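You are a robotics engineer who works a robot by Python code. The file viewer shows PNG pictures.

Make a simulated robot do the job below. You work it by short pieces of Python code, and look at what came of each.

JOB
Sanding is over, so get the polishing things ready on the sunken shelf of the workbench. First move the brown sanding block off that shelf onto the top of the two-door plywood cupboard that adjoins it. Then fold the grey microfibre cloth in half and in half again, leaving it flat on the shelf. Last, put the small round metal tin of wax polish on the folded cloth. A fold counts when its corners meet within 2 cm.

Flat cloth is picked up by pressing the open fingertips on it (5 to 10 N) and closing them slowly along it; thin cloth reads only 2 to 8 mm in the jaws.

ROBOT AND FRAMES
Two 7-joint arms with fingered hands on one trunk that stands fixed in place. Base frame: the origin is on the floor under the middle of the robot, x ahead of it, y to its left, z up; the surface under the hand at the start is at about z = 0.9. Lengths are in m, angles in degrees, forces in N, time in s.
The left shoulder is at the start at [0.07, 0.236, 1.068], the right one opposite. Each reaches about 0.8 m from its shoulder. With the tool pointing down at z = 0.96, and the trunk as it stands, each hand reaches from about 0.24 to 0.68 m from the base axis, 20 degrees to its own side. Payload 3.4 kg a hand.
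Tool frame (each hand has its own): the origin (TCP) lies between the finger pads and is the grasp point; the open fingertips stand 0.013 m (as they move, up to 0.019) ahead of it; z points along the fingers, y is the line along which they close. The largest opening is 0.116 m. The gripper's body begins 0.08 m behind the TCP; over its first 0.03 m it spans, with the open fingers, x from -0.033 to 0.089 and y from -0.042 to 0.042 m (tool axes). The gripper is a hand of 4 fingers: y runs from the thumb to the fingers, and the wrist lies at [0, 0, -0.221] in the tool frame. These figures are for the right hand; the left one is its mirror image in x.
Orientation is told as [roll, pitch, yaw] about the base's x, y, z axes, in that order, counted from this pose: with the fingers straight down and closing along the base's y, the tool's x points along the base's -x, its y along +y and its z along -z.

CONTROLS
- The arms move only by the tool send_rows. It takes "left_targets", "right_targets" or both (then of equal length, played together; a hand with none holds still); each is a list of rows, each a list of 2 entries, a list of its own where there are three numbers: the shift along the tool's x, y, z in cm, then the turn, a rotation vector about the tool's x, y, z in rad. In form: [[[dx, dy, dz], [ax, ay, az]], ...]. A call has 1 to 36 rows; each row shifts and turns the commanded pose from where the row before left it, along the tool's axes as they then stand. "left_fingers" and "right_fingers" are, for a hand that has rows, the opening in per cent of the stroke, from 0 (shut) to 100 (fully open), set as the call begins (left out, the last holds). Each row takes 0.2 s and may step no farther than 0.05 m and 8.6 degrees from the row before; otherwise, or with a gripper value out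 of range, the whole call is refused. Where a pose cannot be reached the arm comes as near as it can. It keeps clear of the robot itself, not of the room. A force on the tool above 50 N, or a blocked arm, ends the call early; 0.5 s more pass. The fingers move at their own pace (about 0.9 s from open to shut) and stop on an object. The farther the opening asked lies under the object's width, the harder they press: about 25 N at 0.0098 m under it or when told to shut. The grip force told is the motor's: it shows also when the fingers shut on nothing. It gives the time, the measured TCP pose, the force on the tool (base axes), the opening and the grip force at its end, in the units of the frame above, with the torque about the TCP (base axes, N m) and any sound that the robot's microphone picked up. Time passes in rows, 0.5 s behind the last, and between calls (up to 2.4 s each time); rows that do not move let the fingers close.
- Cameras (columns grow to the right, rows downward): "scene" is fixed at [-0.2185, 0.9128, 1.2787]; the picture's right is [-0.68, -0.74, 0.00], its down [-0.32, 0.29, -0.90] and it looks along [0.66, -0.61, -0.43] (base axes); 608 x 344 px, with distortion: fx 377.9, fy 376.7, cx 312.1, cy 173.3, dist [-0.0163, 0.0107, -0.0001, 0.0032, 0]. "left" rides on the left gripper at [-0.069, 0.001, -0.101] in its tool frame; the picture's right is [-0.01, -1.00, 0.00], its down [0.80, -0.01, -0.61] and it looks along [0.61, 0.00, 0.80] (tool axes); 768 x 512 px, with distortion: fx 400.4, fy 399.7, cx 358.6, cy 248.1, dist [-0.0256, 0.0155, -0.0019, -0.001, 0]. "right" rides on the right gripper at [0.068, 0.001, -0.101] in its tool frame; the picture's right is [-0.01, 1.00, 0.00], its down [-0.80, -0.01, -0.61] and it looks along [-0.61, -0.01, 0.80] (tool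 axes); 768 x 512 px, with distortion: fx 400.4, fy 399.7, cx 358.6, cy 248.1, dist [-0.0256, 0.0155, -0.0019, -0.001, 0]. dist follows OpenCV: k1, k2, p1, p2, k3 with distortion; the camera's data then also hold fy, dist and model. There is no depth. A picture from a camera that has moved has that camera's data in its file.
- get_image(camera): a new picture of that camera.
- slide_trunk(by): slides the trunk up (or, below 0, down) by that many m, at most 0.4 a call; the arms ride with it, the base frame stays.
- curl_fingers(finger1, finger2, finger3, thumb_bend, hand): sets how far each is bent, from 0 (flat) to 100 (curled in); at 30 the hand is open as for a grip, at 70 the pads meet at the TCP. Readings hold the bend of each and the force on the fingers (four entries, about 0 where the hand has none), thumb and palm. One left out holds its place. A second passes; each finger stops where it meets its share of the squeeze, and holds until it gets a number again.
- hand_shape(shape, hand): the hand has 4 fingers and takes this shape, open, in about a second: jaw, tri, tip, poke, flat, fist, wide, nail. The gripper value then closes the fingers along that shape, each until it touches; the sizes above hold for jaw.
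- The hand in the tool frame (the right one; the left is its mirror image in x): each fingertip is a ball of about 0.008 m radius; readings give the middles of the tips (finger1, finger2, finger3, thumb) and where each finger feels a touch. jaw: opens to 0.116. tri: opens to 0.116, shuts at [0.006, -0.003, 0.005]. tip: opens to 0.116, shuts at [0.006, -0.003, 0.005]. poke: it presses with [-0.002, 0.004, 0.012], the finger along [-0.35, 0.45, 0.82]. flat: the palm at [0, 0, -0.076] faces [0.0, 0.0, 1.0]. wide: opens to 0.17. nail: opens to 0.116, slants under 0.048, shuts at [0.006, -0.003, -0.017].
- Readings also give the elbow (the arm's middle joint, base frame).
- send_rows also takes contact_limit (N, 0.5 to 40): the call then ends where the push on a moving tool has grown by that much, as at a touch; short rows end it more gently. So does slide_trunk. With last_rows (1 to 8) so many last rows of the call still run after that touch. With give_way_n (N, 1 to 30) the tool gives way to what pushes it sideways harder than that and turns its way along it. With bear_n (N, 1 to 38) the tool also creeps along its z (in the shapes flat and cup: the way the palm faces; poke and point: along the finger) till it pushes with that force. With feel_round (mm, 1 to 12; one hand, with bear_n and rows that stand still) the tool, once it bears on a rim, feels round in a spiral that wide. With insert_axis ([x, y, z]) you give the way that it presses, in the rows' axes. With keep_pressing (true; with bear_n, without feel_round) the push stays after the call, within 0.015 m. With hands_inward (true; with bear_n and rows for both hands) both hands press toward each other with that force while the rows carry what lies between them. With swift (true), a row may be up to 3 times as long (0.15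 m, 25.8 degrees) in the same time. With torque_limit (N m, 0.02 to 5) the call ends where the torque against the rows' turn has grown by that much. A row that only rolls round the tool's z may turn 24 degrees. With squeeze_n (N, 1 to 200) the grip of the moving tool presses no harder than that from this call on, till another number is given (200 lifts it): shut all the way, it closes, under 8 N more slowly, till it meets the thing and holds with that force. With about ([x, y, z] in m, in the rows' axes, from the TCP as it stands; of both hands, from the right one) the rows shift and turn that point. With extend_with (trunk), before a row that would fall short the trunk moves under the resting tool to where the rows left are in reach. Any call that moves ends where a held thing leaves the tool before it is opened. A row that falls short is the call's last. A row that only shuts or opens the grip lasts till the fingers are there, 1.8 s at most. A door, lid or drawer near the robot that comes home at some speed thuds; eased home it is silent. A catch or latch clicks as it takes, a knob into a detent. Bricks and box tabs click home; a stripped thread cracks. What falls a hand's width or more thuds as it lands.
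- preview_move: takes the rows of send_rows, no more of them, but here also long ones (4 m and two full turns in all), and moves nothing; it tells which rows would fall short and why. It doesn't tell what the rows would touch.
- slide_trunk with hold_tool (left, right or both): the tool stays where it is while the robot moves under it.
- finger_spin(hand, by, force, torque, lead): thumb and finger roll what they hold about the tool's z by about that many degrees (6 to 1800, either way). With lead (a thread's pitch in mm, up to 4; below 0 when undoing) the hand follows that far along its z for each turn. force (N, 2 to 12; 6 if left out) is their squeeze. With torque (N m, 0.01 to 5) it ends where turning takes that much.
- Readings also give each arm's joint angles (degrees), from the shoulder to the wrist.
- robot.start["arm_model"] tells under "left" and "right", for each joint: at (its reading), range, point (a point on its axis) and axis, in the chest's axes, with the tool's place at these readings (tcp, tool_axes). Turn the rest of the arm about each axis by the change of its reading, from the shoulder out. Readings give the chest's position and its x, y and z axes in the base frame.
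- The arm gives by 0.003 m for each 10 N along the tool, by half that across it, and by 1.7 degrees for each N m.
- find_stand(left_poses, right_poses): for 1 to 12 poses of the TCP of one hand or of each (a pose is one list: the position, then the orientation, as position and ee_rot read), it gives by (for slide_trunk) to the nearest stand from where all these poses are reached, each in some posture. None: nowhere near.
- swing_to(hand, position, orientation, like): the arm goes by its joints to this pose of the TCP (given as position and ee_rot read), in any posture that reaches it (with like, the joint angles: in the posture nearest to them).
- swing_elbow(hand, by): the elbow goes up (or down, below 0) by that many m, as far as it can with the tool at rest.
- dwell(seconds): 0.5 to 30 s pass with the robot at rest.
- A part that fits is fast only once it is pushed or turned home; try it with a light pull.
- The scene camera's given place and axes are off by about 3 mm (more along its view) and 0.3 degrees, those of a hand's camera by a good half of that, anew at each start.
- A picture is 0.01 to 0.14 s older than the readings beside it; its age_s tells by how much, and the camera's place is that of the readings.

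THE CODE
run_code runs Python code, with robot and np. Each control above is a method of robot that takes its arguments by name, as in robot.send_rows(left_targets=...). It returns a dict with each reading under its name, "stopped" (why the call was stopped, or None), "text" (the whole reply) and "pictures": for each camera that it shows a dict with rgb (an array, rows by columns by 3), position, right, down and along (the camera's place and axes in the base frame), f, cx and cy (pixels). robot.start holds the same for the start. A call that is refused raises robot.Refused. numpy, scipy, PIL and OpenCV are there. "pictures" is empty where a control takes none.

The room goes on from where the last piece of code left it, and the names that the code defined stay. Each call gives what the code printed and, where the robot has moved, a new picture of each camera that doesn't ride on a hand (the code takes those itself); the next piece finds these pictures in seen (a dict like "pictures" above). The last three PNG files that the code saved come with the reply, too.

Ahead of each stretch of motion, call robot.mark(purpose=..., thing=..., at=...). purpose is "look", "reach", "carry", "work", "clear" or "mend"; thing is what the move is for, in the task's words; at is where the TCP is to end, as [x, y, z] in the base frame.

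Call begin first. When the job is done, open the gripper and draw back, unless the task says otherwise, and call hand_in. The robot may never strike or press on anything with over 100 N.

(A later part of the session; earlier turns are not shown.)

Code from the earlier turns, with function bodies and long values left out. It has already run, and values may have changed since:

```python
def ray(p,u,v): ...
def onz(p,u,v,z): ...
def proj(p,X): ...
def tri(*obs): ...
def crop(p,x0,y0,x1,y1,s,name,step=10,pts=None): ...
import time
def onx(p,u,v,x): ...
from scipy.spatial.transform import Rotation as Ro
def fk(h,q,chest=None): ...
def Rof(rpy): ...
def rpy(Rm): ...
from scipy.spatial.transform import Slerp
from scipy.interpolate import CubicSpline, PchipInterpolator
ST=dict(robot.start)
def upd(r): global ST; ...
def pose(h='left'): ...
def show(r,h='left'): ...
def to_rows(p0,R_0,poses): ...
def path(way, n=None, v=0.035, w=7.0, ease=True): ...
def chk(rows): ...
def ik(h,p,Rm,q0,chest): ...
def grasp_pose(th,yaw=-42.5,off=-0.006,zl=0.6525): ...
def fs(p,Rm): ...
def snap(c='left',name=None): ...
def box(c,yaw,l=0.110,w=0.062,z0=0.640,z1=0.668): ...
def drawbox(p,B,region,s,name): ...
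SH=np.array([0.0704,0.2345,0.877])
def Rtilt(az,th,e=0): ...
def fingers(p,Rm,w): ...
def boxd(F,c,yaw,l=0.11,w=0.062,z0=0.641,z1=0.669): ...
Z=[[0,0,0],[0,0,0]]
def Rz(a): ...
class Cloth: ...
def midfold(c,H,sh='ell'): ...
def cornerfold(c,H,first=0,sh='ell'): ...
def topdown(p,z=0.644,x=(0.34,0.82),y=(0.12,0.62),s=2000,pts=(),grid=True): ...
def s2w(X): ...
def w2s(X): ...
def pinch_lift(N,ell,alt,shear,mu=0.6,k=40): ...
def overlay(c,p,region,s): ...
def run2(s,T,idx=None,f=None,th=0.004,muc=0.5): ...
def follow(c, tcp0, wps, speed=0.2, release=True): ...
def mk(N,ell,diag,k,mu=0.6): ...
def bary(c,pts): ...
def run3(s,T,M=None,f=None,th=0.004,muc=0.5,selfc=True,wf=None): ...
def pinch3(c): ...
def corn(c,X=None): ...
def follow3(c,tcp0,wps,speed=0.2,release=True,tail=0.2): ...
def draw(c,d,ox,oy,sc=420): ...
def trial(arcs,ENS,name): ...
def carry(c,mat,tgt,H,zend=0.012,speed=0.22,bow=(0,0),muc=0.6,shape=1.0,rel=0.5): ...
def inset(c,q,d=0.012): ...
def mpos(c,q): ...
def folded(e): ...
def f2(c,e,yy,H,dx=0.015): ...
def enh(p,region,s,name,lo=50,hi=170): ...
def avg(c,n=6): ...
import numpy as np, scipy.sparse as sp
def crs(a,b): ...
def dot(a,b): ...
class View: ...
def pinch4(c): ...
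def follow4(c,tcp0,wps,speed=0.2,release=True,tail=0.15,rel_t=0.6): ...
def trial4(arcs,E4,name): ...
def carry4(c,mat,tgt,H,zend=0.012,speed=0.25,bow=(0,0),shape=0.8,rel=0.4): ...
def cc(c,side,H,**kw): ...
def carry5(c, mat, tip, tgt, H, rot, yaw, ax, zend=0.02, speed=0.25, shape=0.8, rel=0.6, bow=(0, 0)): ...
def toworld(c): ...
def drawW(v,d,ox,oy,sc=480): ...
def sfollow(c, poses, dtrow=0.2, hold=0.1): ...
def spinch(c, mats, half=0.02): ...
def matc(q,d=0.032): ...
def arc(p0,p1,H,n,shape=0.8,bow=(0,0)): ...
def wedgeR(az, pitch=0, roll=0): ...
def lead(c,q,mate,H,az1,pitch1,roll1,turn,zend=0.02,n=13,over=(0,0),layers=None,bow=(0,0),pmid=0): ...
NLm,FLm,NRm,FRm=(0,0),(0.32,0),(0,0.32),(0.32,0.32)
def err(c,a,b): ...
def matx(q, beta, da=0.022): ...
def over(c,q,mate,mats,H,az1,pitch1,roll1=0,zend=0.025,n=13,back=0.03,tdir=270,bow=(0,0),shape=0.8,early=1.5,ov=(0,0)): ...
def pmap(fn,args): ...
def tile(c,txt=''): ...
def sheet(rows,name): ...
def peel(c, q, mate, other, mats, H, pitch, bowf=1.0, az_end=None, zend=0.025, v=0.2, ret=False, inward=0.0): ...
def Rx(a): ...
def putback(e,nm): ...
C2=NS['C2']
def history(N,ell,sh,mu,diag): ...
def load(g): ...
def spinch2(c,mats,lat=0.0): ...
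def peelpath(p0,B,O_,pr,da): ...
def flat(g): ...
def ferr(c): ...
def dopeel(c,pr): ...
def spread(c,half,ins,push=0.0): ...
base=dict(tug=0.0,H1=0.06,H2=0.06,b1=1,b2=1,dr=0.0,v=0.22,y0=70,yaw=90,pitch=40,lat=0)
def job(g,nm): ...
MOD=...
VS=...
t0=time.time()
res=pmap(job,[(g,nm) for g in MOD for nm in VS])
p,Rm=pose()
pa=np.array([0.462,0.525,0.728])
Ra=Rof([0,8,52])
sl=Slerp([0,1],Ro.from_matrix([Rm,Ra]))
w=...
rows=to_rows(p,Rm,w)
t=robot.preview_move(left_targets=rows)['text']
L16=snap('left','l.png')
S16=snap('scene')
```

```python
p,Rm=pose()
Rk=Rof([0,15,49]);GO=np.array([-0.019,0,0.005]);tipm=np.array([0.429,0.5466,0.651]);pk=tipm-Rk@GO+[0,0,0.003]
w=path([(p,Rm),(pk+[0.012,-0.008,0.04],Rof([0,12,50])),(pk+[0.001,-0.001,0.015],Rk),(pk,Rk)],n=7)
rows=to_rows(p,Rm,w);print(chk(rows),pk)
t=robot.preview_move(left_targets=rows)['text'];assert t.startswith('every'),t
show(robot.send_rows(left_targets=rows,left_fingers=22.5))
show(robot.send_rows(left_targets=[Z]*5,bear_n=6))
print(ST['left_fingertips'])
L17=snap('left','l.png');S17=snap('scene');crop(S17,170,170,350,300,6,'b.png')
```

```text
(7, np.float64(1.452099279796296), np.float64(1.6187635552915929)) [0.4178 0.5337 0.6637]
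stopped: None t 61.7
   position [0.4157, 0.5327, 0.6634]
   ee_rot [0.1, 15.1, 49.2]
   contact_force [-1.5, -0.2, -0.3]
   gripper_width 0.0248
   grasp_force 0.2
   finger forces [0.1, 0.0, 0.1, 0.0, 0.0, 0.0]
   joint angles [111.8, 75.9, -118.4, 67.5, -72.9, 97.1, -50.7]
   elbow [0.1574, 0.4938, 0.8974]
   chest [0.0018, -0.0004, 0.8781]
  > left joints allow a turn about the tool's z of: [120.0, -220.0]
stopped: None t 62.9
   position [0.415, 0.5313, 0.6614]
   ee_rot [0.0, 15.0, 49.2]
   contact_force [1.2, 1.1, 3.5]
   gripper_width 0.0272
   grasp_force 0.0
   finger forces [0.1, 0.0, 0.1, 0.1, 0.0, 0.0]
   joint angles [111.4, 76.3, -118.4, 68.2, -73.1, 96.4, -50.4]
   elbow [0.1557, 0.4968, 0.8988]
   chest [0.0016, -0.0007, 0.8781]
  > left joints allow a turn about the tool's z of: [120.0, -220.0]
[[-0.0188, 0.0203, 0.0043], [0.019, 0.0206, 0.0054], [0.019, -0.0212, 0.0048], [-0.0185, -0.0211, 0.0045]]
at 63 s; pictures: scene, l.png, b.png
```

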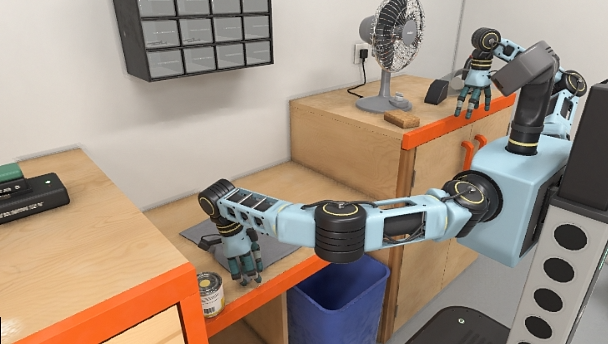

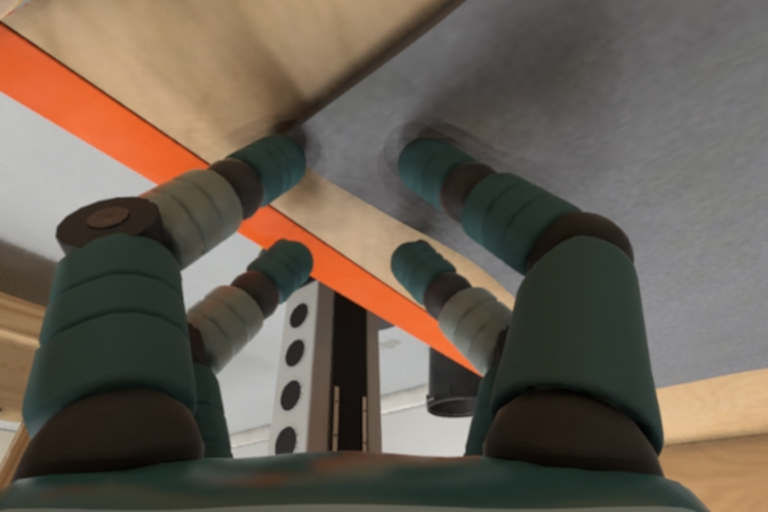

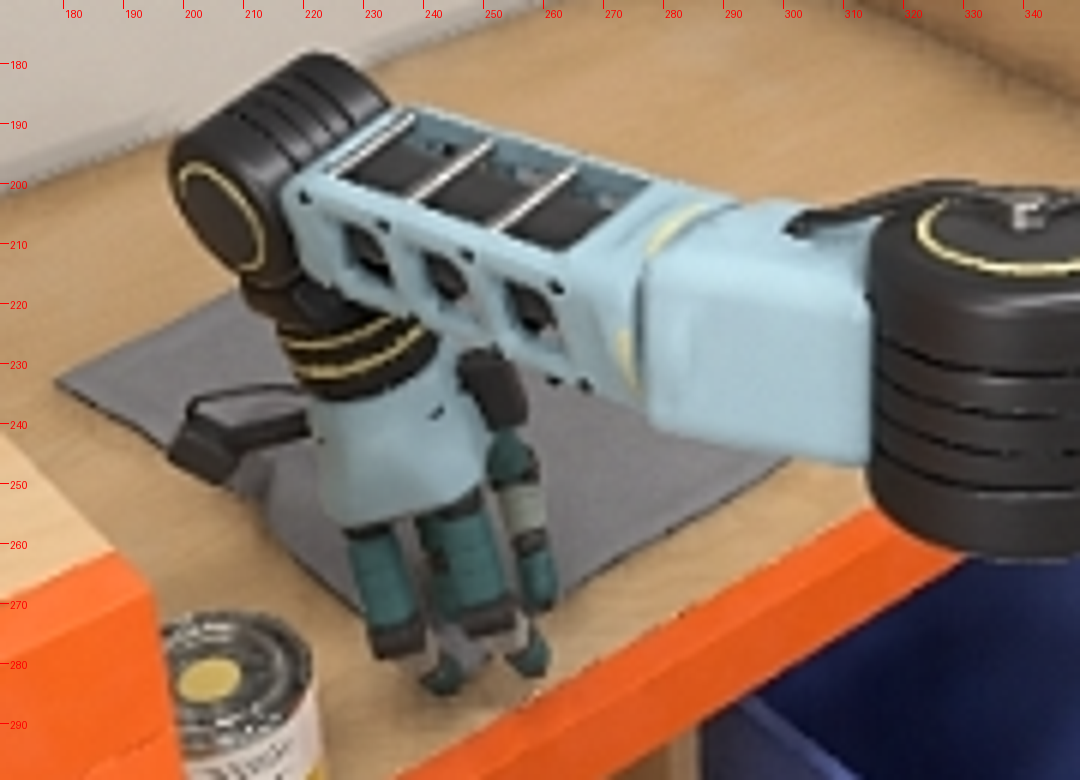

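```python
robot.mark(purpose='work',thing='grey microfibre cloth',at=[0.415,0.531,0.661])
show(robot.send_rows(left_targets=[Z]*5,left_fingers=0,squeeze_n=7,bear_n=6))
print(ST['left_fingertips'])
L18=snap('left','l.png');enh(L18,(230,40,500,300),4,'a.png',30,170)
```

```text
stopped: None t 64.8
   position [0.4153, 0.5308, 0.6619]
   ee_rot [0.0, 14.9, 48.9]
   contact_force [0.5, -1.5, 7.7]
   gripper_width 0.0
   grasp_force 6.5
   finger forces [0.0, 0.0, 0.0, 0.0, 0.1, 0.0]
   joint angles [111.4, 76.2, -118.3, 68.2, -73.1, 96.4, -50.5]
   elbow [0.1557, 0.4968, 0.8988]
   chest [0.0014, -0.0002, 0.8798]
  > left joints allow a turn about the tool's z of: [120.0, -220.0]
[[-0.0195, 0.0042, 0.0053], [0.02, 0.0047, 0.0059], [0.0188, -0.0076, 0.0058], [-0.018, -0.0079, 0.0051]]
at 65 s; pictures: scene, l.png, a.png
```

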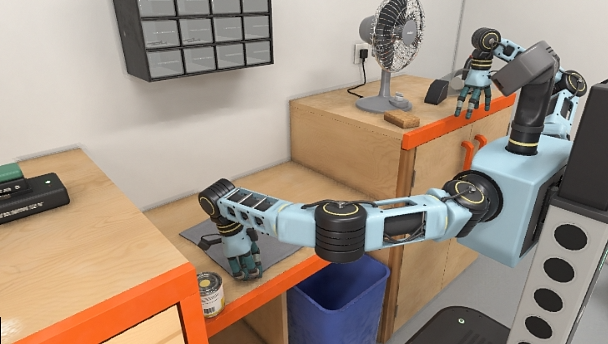

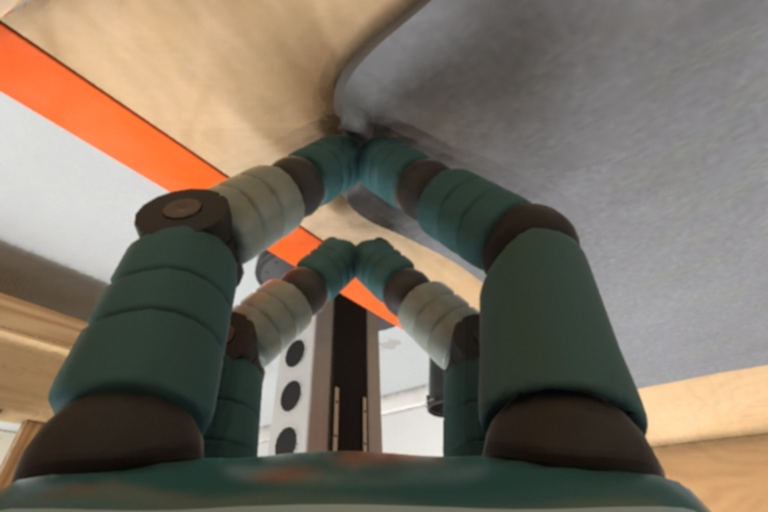

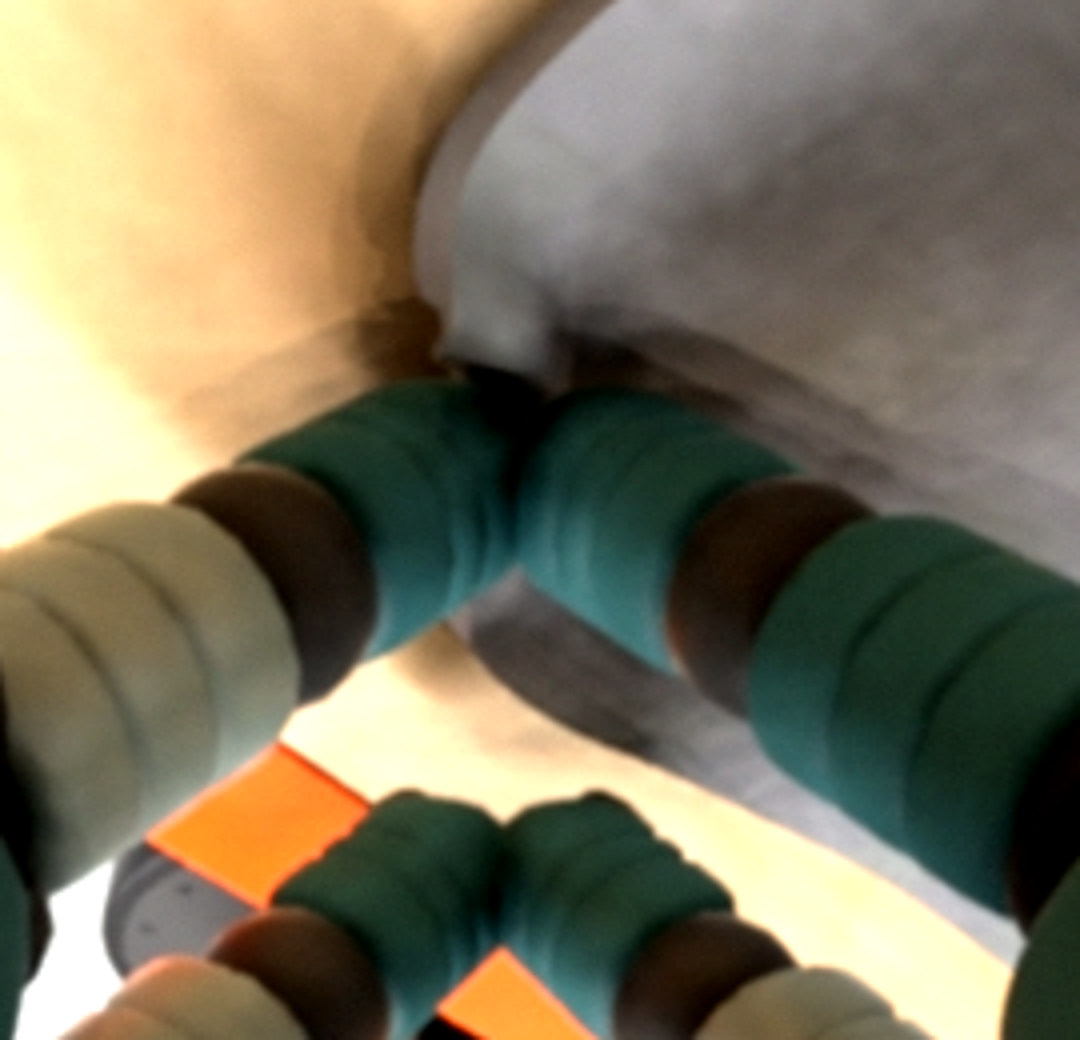

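```python
p,Rm=pose()
w=path([(p,Rm),(p+[0.004,-0.004,0.02],Rm)],n=3)
show(robot.send_rows(left_targets=to_rows(p,Rm,w),left_fingers=0,squeeze_n=20))
print(ST['left_fingertips'])
L19=snap('left','l.png');enh(L19,(230,0,500,260),4,'a.png',30,170);S19=snap('scene');crop(S19,200,230,300,300,10,'b.png')
```

```text
stopped: None t 65.9
   position [0.4191, 0.5281, 0.6771]
   ee_rot [0.0, 14.9, 48.9]
   contact_force [-0.2, 0.5, -0.1]
   gripper_width 0.0
   grasp_force 19.9
   finger forces [0.1, 0.1, 0.0, 0.1, 0.1, 0.1]
   joint angles [112.8, 75.7, -117.0, 68.3, -73.5, 98.8, -49.3]
   elbow [0.16, 0.4953, 0.9012]
   chest [0.0025, 0.0003, 0.8781]
  > left joints allow a turn about the tool's z of: [120.0, -220.0]
[[-0.0186, 0.003, 0.0055], [0.0193, 0.0034, 0.005], [0.0185, -0.0066, 0.0053], [-0.0186, -0.007, 0.0046]]
at 66 s; pictures: scene, l.png, a.png, b.png
```

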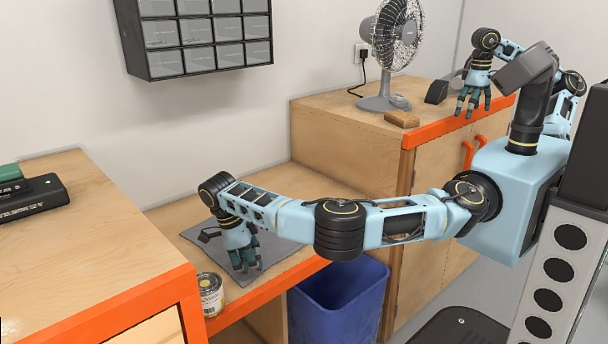

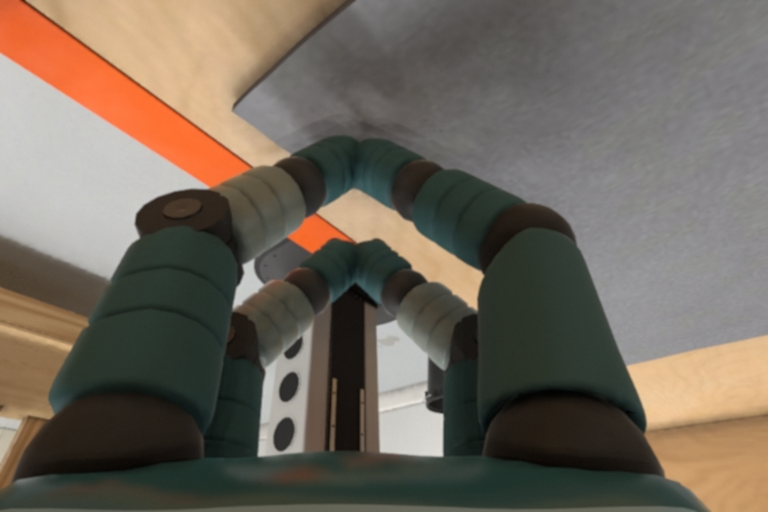

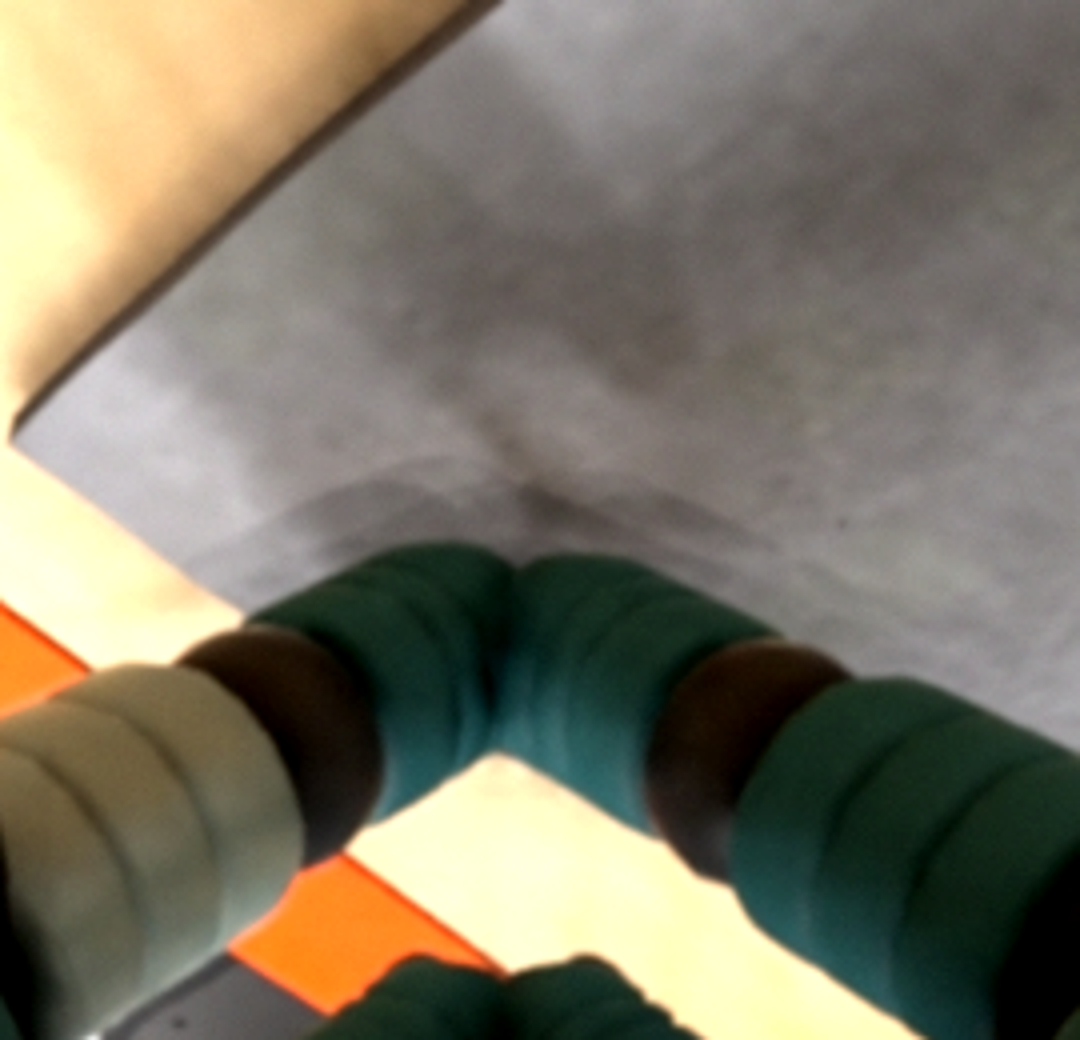

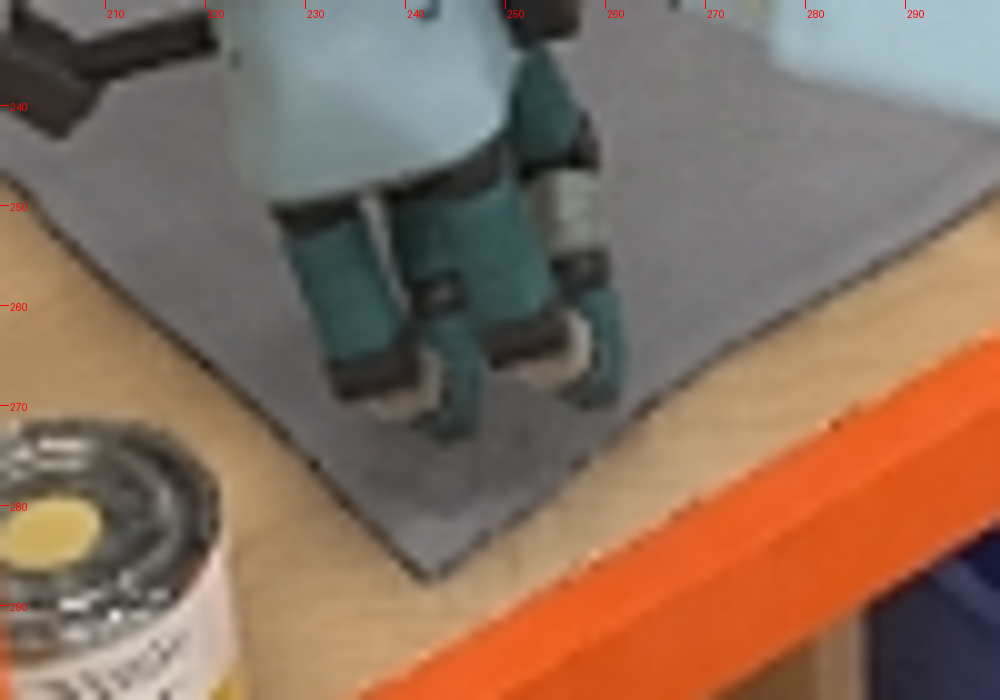

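```python
cn=onz(L19,233,109,0.6435);e1=onz(L19,354,2,0.6435);e2=onz(L19,440,262,0.6435);print(cn,e1,e2,onz(S19,242.3,287.8,0.643))
u1=(e1-cn)/np.linalg.norm(e1-cn);u2=(e2-cn)/np.linalg.norm(e2-cn);bis=(u1+u2)/np.linalg.norm(u1+u2);yk=np.degrees(np.arctan2(-bis[1],-bis[0]))-90;print(bis,yk)
p,Rm=pose()
Rk=Rof([0,15,yk]);tipm=cn+0.043*bis;tipm[2]=0.651;pk=tipm-Rk@GO+[0,0,0.002]
w=[(p+(pk-p)*[0.4,0.4,0],Rm),(p+(pk-p)*[0.85,0.85,0.2],Rk),(p+(pk-p)*[1,1,0.65],Rk),(pk,Rk)]
robot.mark(purpose='mend',thing='near left corner of the grey microfibre cloth',at=[float(x) for x in pk])
show(robot.send_rows(left_targets=to_rows(p,Rm,w),left_fingers=36))
show(robot.send_rows(left_targets=[Z]*5,bear_n=6))
L20=snap('left','l.png')
```

```text
[0.4013 0.5666 0.6435] [0.4511 0.5651 0.6435] [0.4075 0.4515 0.6435] [0.405  0.5667 0.643 ]
[ 0.7157 -0.6984  0.    ] 45.70178826786534
stopped: None t 67.1
   position [0.4203, 0.5238, 0.665]
   ee_rot [0.0, 15.2, 45.9]
   contact_force [0.2, -0.5, 0.8]
   gripper_width 0.0419
   grasp_force 0.1
   finger forces [0.0, 0.1, 0.0, 0.0, 0.0, 0.1]
   joint angles [110.8, 75.1, -117.2, 68.4, -73.3, 97.3, -52.2]
   elbow [0.1612, 0.4921, 0.8984]
   chest [0.0025, 0.0004, 0.8782]
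  > left joints allow a turn about the tool's z of: [120.0, -220.0]
stopped: None t 68.2
   position [0.4201, 0.5236, 0.6603]
   ee_rot [0.1, 15.0, 46.0]
   contact_force [-0.2, 0.5, 5.9]
   gripper_width 0.0419
   grasp_force 0.1
   finger forces [0.1, 0.0, 0.1, 0.1, 0.1, 0.0]
   joint angles [110.3, 75.3, -117.2, 68.9, -73.4, 96.5, -51.9]
   elbow [0.161, 0.494, 0.8996]
   chest [0.0021, -0.0001, 0.8783]
  > left joints allow a turn about the tool's z of: [120.0, -220.0]
at 68 s; pictures: scene, l.png
```

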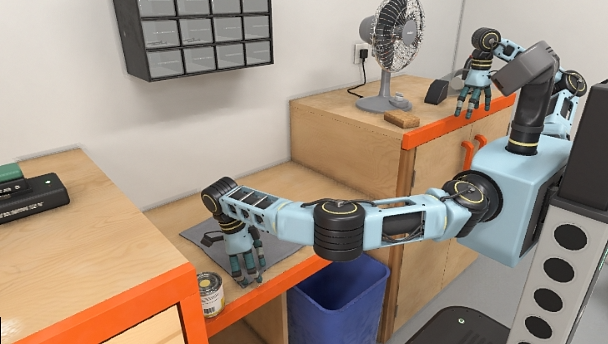

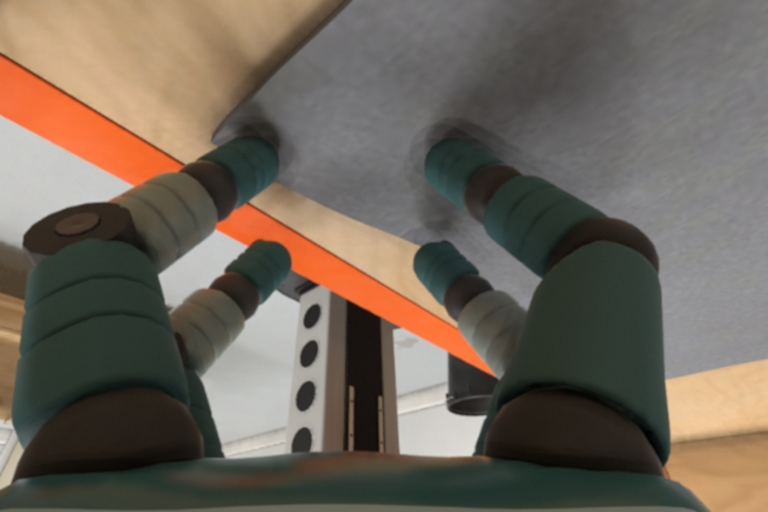

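```python
robot.mark(purpose='work',thing='grey microfibre cloth',at=[0.42,0.524,0.661])
show(robot.send_rows(left_targets=[Z]*6,left_fingers=0,squeeze_n=7,bear_n=6))
print(ST['left_fingertips'])
L21=snap('left','l.png');enh(L21,(230,20,500,280),4,'a.png',30,170)
```

```text
stopped: None t 70.1
   position [0.4209, 0.5228, 0.6602]
   ee_rot [-0.2, 14.9, 45.8]
   contact_force [1.9, -1.4, 6.7]
   gripper_width 0.0011
   grasp_force 0.1
   finger forces [0.0, 0.1, 0.1, 0.1, 0.0, 0.1]
   joint angles [110.3, 75.5, -117.2, 69.1, -73.3, 96.5, -52.0]
   elbow [0.1607, 0.4964, 0.9022]
   chest [-0.0004, -0.0011, 0.8787]
  > left joints allow a turn about the tool's z of: [120.0, -220.0]
[[-0.0188, 0.023, 0.0041], [0.0183, 0.0075, 0.0051], [0.0185, -0.0073, 0.0052], [-0.0184, -0.006, 0.0052]]
at 70 s; pictures: scene, l.png, a.png
```

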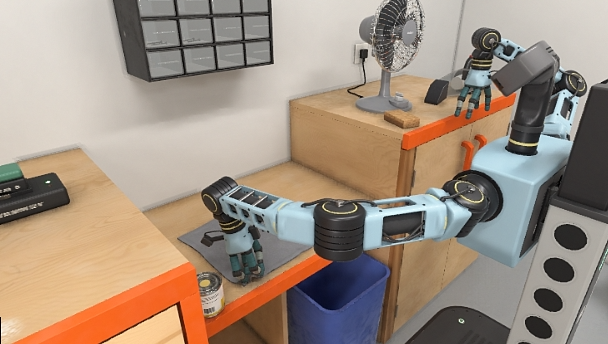

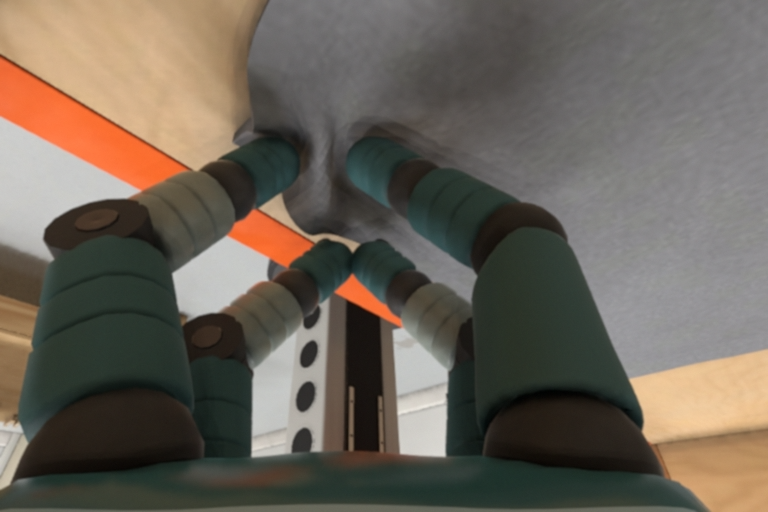

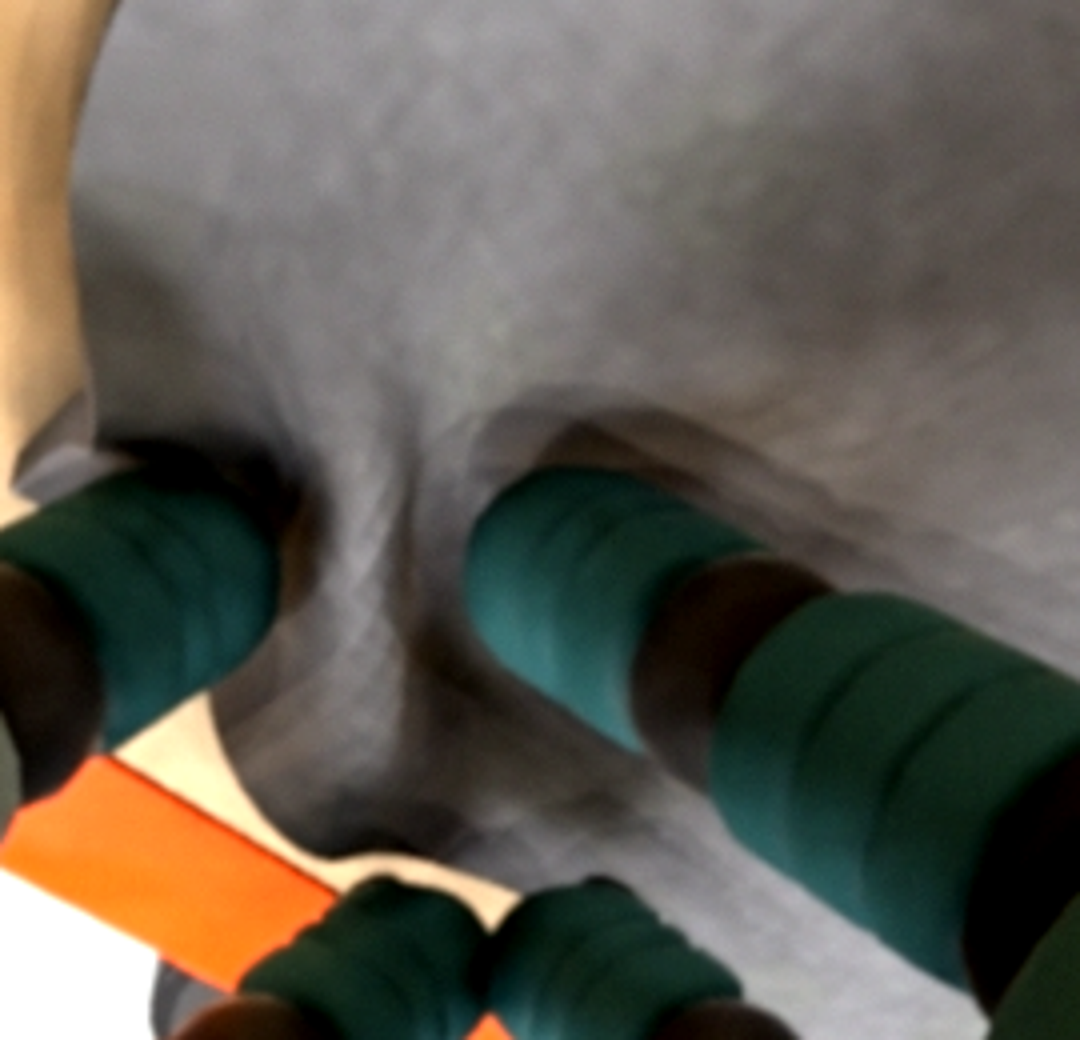

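```python
show(robot.send_rows(left_targets=[Z]*3,left_fingers=0,squeeze_n=20))
print(ST['left_fingertips'])
L22=snap('left','l.png');enh(L22,(230,20,500,280),4,'a.png',30,170)
```

```text
stopped: None t 71.2
   position [0.4195, 0.5228, 0.6601]
   ee_rot [0.0, 15.0, 46.0]
   contact_force [0.2, 0.6, 4.0]
   gripper_width 0.0
   grasp_force 19.6
   finger forces [0.0, 0.1, 0.0, 0.0, 0.1, 0.0]
   joint angles [110.3, 75.5, -117.2, 69.2, -73.4, 96.6, -51.8]
   elbow [0.1607, 0.4964, 0.9022]
   chest [0.001, -0.0001, 0.8779]
  > left joints allow a turn about the tool's z of: [120.0, -220.0]
[[-0.0195, 0.0186, 0.0033], [0.0187, 0.0042, 0.0047], [0.0184, -0.0058, 0.0053], [-0.018, 0.0014, 0.0029]]
at 71 s; pictures: scene, l.png, a.png
```

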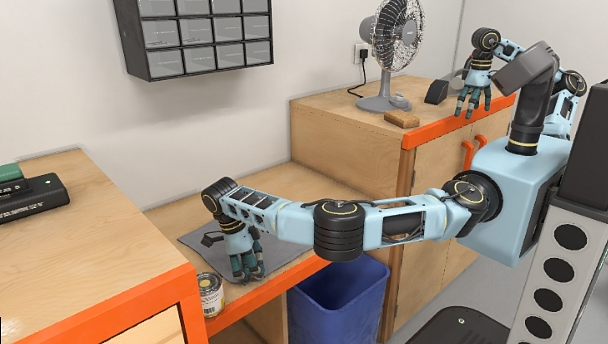

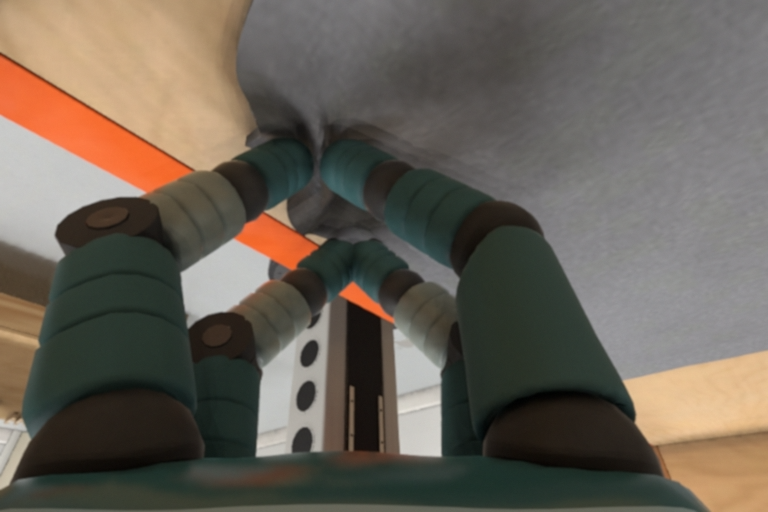

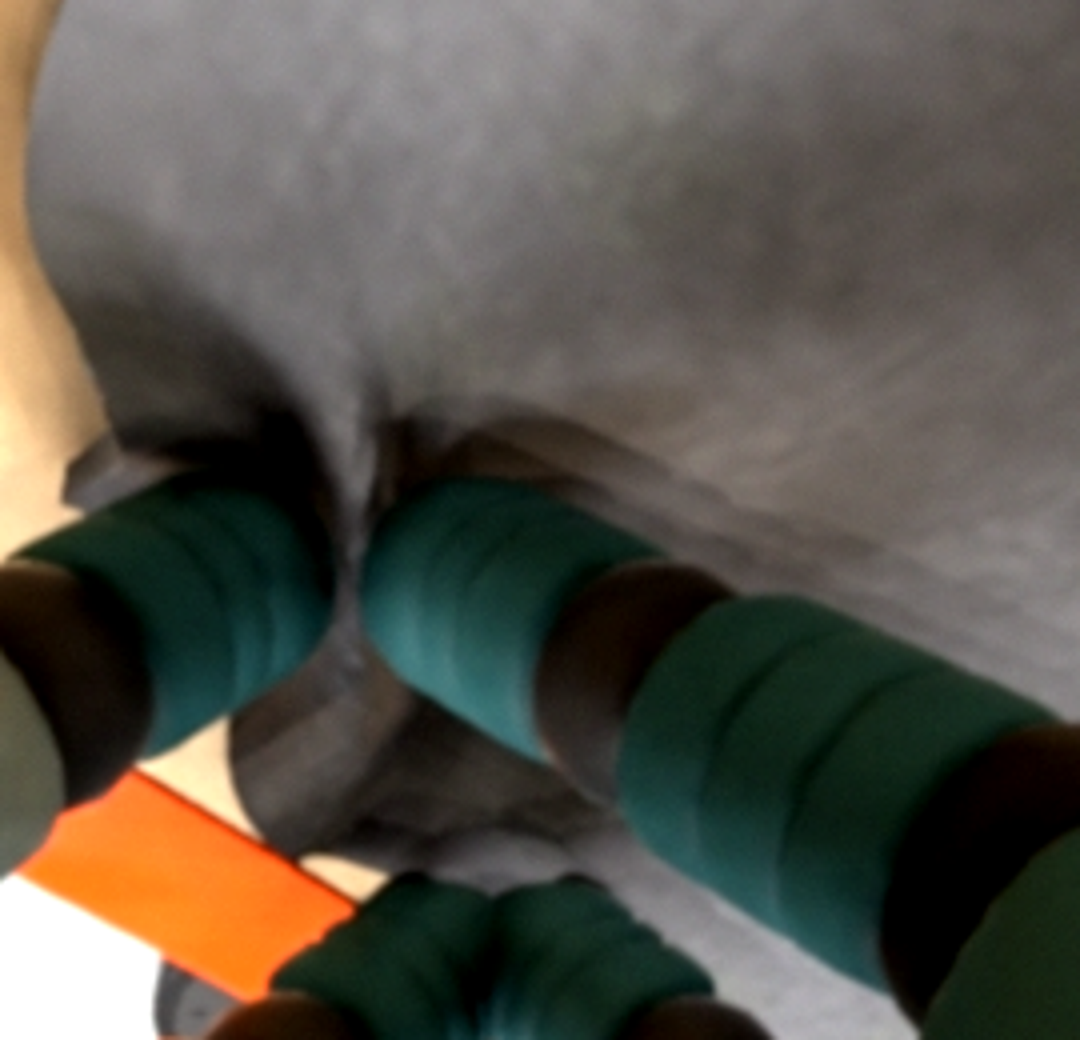

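```python
p,Rm=pose();Rk=Rm.copy();GO=np.array([-0.019,0,0.004])
g0=p+Rm@(GO+[0,0.005,0])
def Rax(ax,a): ax=np.array(ax,float);return Ro.from_rotvec(ax/np.linalg.norm(ax)*np.radians(a)).as_matrix()
def gpath(keys,v=0.04,w=7.5,n=None,GO=GO,e0=0.4):
    # keys: (grip point, R); returns TCP poses
    ps=np.array([a for a,_ in keys]);Rs=Ro.from_matrix(np.array([b for _,b in keys]))
    seg=[max(np.linalg.norm(ps[i+1]-ps[i])/v,np.degrees((Rs[i].inv()*Rs[i+1]).magnitude())/w,1e-3) for i in range(len(keys)-1)]
    s_=np.r_[0,np.cumsum(seg)];n=n or int(np.ceil(s_[-1]*(1+e0/2)));u=np.arange(1,n+1)/n;t=np.clip(((1-e0)*u+e0*(3*u*u-2*u**3))*s_[-1],0,s_[-1])
    G=CubicSpline(s_,ps,bc_type='natural')(t) if len(keys)>2 else ps[0]+np.outer(t/s_[-1],ps[1]-ps[0])
    if len(keys)>2: G[:,2]=PchipInterpolator(s_,ps[:,2])(t)
    return [(a-b@GO,b) for a,b in zip(G,Slerp(s_,Rs)(t).as_matrix())]
def handpts(p,Rm):
    L_=[[sx*0.019,sy*y,z,r] for sx in(-1,1) for sy in(-1,1) for y,z,r in[(0.008,0.005,0.009),(0.028,-0.012,0.01),(0.046,-0.03,0.012),(0.03,-0.08,0.014)]]+[[-0.07,0,-0.103,0.024],[0.045,0,-0.115,0.015],[0,0,-0.221,0.045]]
    L_=np.array(L_);return np.c_[L_[:,:3]@Rm.T+p,L_[:,3]]
def report(w):
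    for a_,b_ in w:
        F=handpts(a_,b_);wr=a_-0.2214*b_[:,2];print((a_+b_@GO).round(3),'low',(F[:,2]-F[:,3]).min().round(3),'ymin',(F[:,1]-F[:,3]).min().round(3),'reach',np.linalg.norm(wr-SH).round(3))
keys=[(g0,Rk),(np.array([0.437,0.533,0.678]),Rax([1,-0.0,0],7)@Rk),(np.array([0.515,0.482,0.702]),Rx(26)@Rk),(np.array([0.578,0.425,0.704]),Rx(36)@Rz(-12)@Rk),(np.array([0.582,0.385,0.704]),Rx(37)@Rz(-28)@Rk)]
w=gpath(keys,v=0.035);report(w);rows=to_rows(p,Rm,w);print(chk(rows))
t=robot.preview_move(left_targets=rows)['text'];assert t.startswith('every'),t
robot.mark(purpose='work',thing='grey microfibre cloth, first fold',at=[0.45,0.30,0.675])
show(robot.send_rows(left_targets=rows))
print(ST['left_fingertips'])
L23=snap('left','l.png');S23=snap('scene');crop(S23,170,160,350,300,6,'b.png')
```

```text
[0.433 0.536 0.67 ] low 0.66 ymin 0.469 reach 0.5
[0.444 0.529 0.684] low 0.673 ymin 0.458 reach 0.493
[0.466 0.515 0.693] low 0.682 ymin 0.437 reach 0.492
[0.497 0.495 0.7  ] low 0.687 ymin 0.392 reach 0.499
[0.53  0.471 0.703] low 0.687 ymin 0.347 reach 0.515
[0.558 0.448 0.704] low 0.687 ymin 0.307 reach 0.534
[0.577 0.426 0.704] low 0.686 ymin 0.27 reach 0.546
[0.584 0.409 0.704] low 0.688 ymin 0.247 reach 0.552
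[0.584 0.395 0.704] low 0.689 ymin 0.23 reach 0.552
[0.582 0.385 0.704] low 0.69 ymin 0.216 reach 0.55
(10, np.float64(4.010544976024152), np.float64(6.52062493933269))
stopped: None t 73.8
   position [0.5656, 0.3757, 0.7062]
   ee_rot [34.7, 1.7, 22.9]
   contact_force [0.7, -0.7, 0.2]
   gripper_width 0.0
   grasp_force 20.2
   finger forces [0.0, 0.0, 0.0, 0.0, 0.1, 0.0]
   joint angles [103.0, 25.9, -118.1, 49.2, -91.6, 105.6, -50.5]
   elbow [0.3258, 0.332, 0.9227]
   chest [0.0024, -0.0005, 0.8774]
  > left joints allow a turn about the tool's z of: [120.0, -220.0]
[[-0.0183, 0.0193, 0.005], [0.0187, 0.0042, 0.0047], [0.0184, -0.0058, 0.0053], [-0.02, 0.002, 0.0029]]
at 75 s; pictures: scene, l.png, b.png
```

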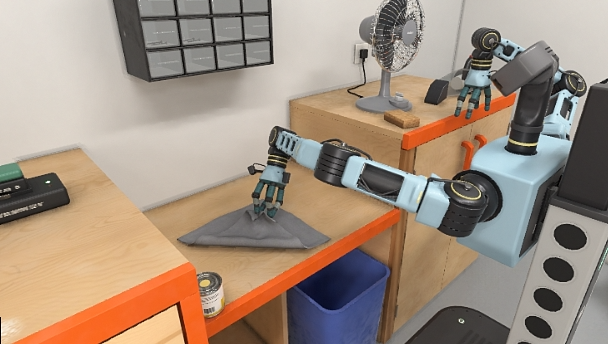

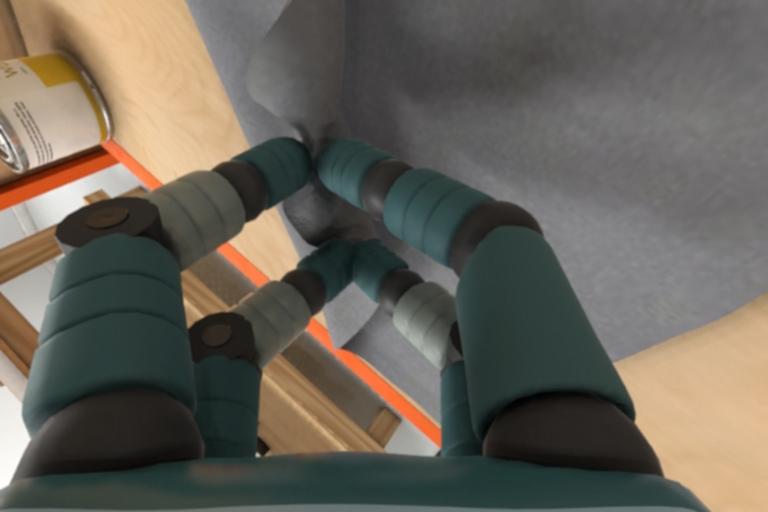

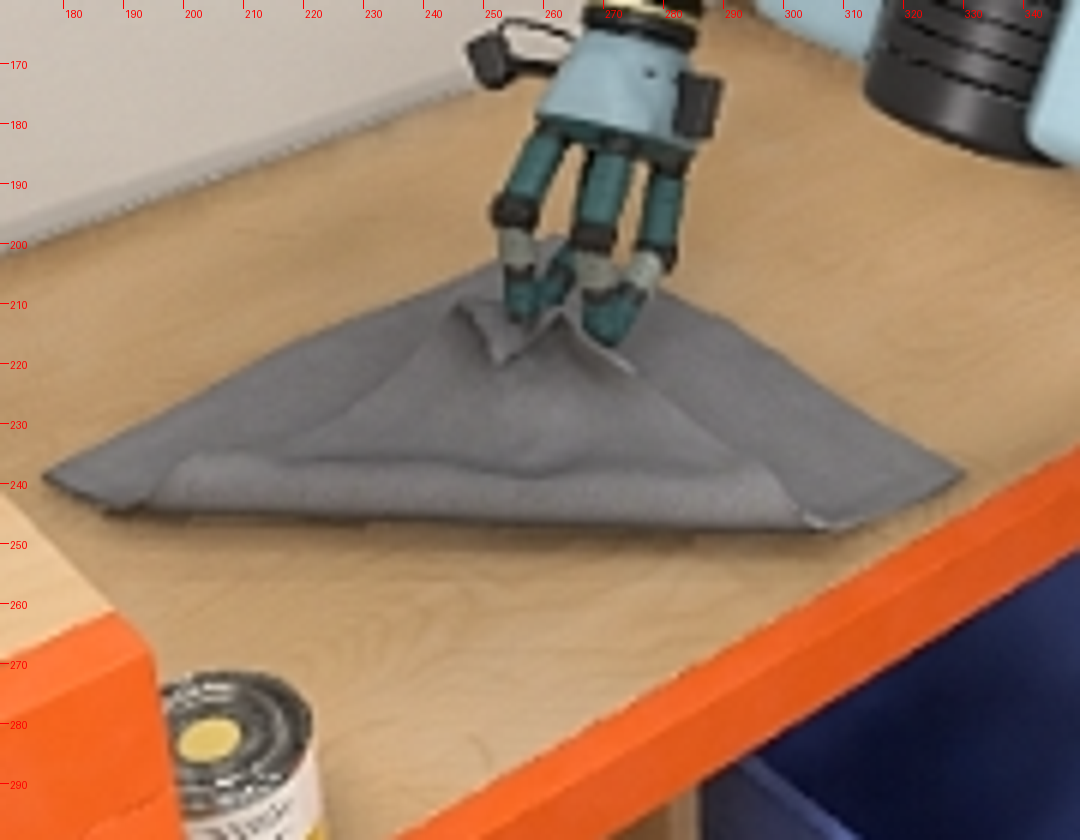

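```python
topdown(S23,y=(0.15,0.65)).save('a.png')
FLr,NRr,FRr=onz(S23,176.5,239,0.643),onz(S23,330.5,238.5,0.643),onz(S23,262,198.3,0.643)
print(FLr,NRr,FRr,np.linalg.norm(FRr-NRr),np.linalg.norm(FLr-FRr))
print('hinge',onz(S23,188,245,0.643),onz(S23,308,248,0.643))
p,Rm=pose();print('grip',p+Rm@[-0.019,0.0105,0.004])
```

```text
[0.7011 0.5964 0.643 ] [0.405  0.2685 0.643 ] [0.7297 0.2748 0.643 ] 0.3247654398300668 0.3229043746497056
hinge [0.652 0.585 0.643] [0.4153 0.346  0.643 ]
grip [0.5789 0.3932 0.7083]
at 75 s; pictures: a.png
```

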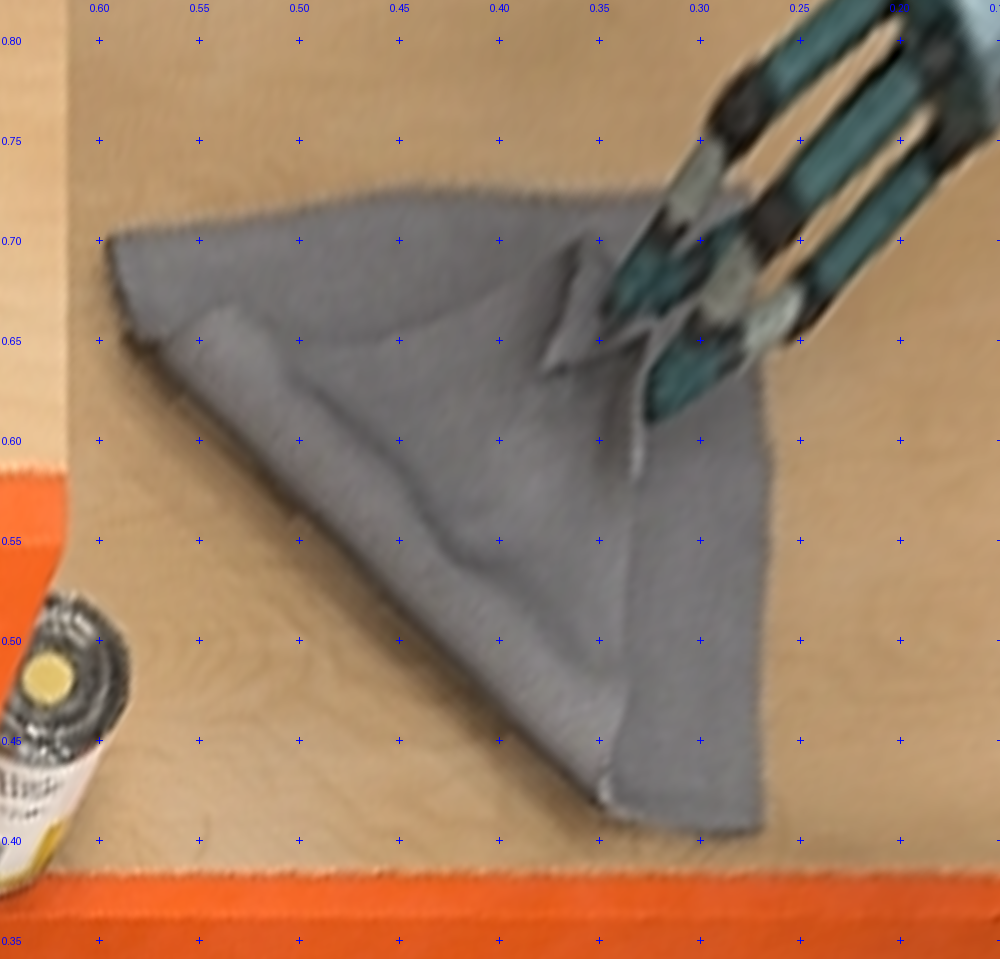

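```python
W_stage1=[(a_+b_@GO,b_) for a_,b_ in w];Rnow=pose()[1];gnow=pose()[0]+Rnow@GO
dz=np.array([0,0,0.642])
def flat2(g):
    c=C2(g[0],g[1],30,g[2],mu=g[3],muc=g[3],diag=g[4]);a=np.radians(2.5);ex=np.array([np.cos(a),np.sin(a),0]);ey=np.array([np.sin(a),-np.cos(a),0])
    c.X=(np.array([0.405,0.2685,0])+np.outer(c.X0[0],ex)+np.outer(c.X0[1]-0.32,ey)).T.copy();return c
def stage1(g):
    c=flat2(g);p0,ax=spinch2(c,[matx(NLm,0,0.047)],0)
    Ps=[(p0,Rk)]+[(a_-dz+[0.002,0.008,0],b_) for a_,b_ in W_stage1[:-1]]+[(gnow-dz+[0.002,0.009,0],Rnow)]
    sfollow(c,Ps,hold=0.3);return c.X,c.th,c.side,c.M
MOD=[(21,0.015,0.3,0.3,-1),(21,0.015,0.3,0.3,1),(21,0.018,0.5,0.5,0),(21,0.013,0.3,0.5,1),(21,0.018,0.5,0.6,1)]
ST1=dict(zip(MOD,pmap(stage1,[(g,) for g in MOD])))
def get1(g):
    c=flat2(g);c.X,c.th,c.side,c.M=[a.copy() for a in ST1[g]];return c
def Rend(pt,yaw=-90): return Rax([1,-1,0],pt)@Rz(yaw)@Rk
def keys2(mid,H,pt,zend=0.672,end=(0.445,0.300)):
    Re=Rend(pt);sl=Slerp([0,1],Ro.from_matrix([Rnow,Re]))
    return [(gnow,Rnow),(np.array([*mid,0.642+H]),sl(0.55).as_matrix()),(np.array([*end,zend]),Re)]
V2={'direct':((0.513,0.338),0.06,45),'arc':((0.525,0.322),0.06,45),'arc60':((0.525,0.322),0.06,62),'wide':((0.535,0.30),0.06,55),'high':((0.515,0.335),0.09,55),'low':((0.525,0.322),0.04,55)}
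def job(g,nm):
    c=get1(g)
    if nm is None: return tile(c,f'{g}')
    w_=gpath(keys2(*V2[nm]),v=0.035);off=np.array([0,0.0105,0])
    sfollow(c,[(gnow+Rnow@off-dz,Rnow)]+[(a_+b_@(GO+off)-dz,b_) for a_,b_ in w_]);c.run(0.6)
    return tile(c,f'{nm}\n{err(c,NLm,NRm):.3f} {err(c,FLm,FRm):.3f} m{ferr(c):.3f}')
t0=time.time();res=pmap(job,[(g,nm) for g in MOD for nm in [None,*V2]]);print(time.time()-t0,[r for r in res if isinstance(r,str)])
sheet([res[7*i:7*i+7] for i in range(5)],'a.png')
```

```text
92.79127192497253 []
at 75 s; pictures: a.png
```

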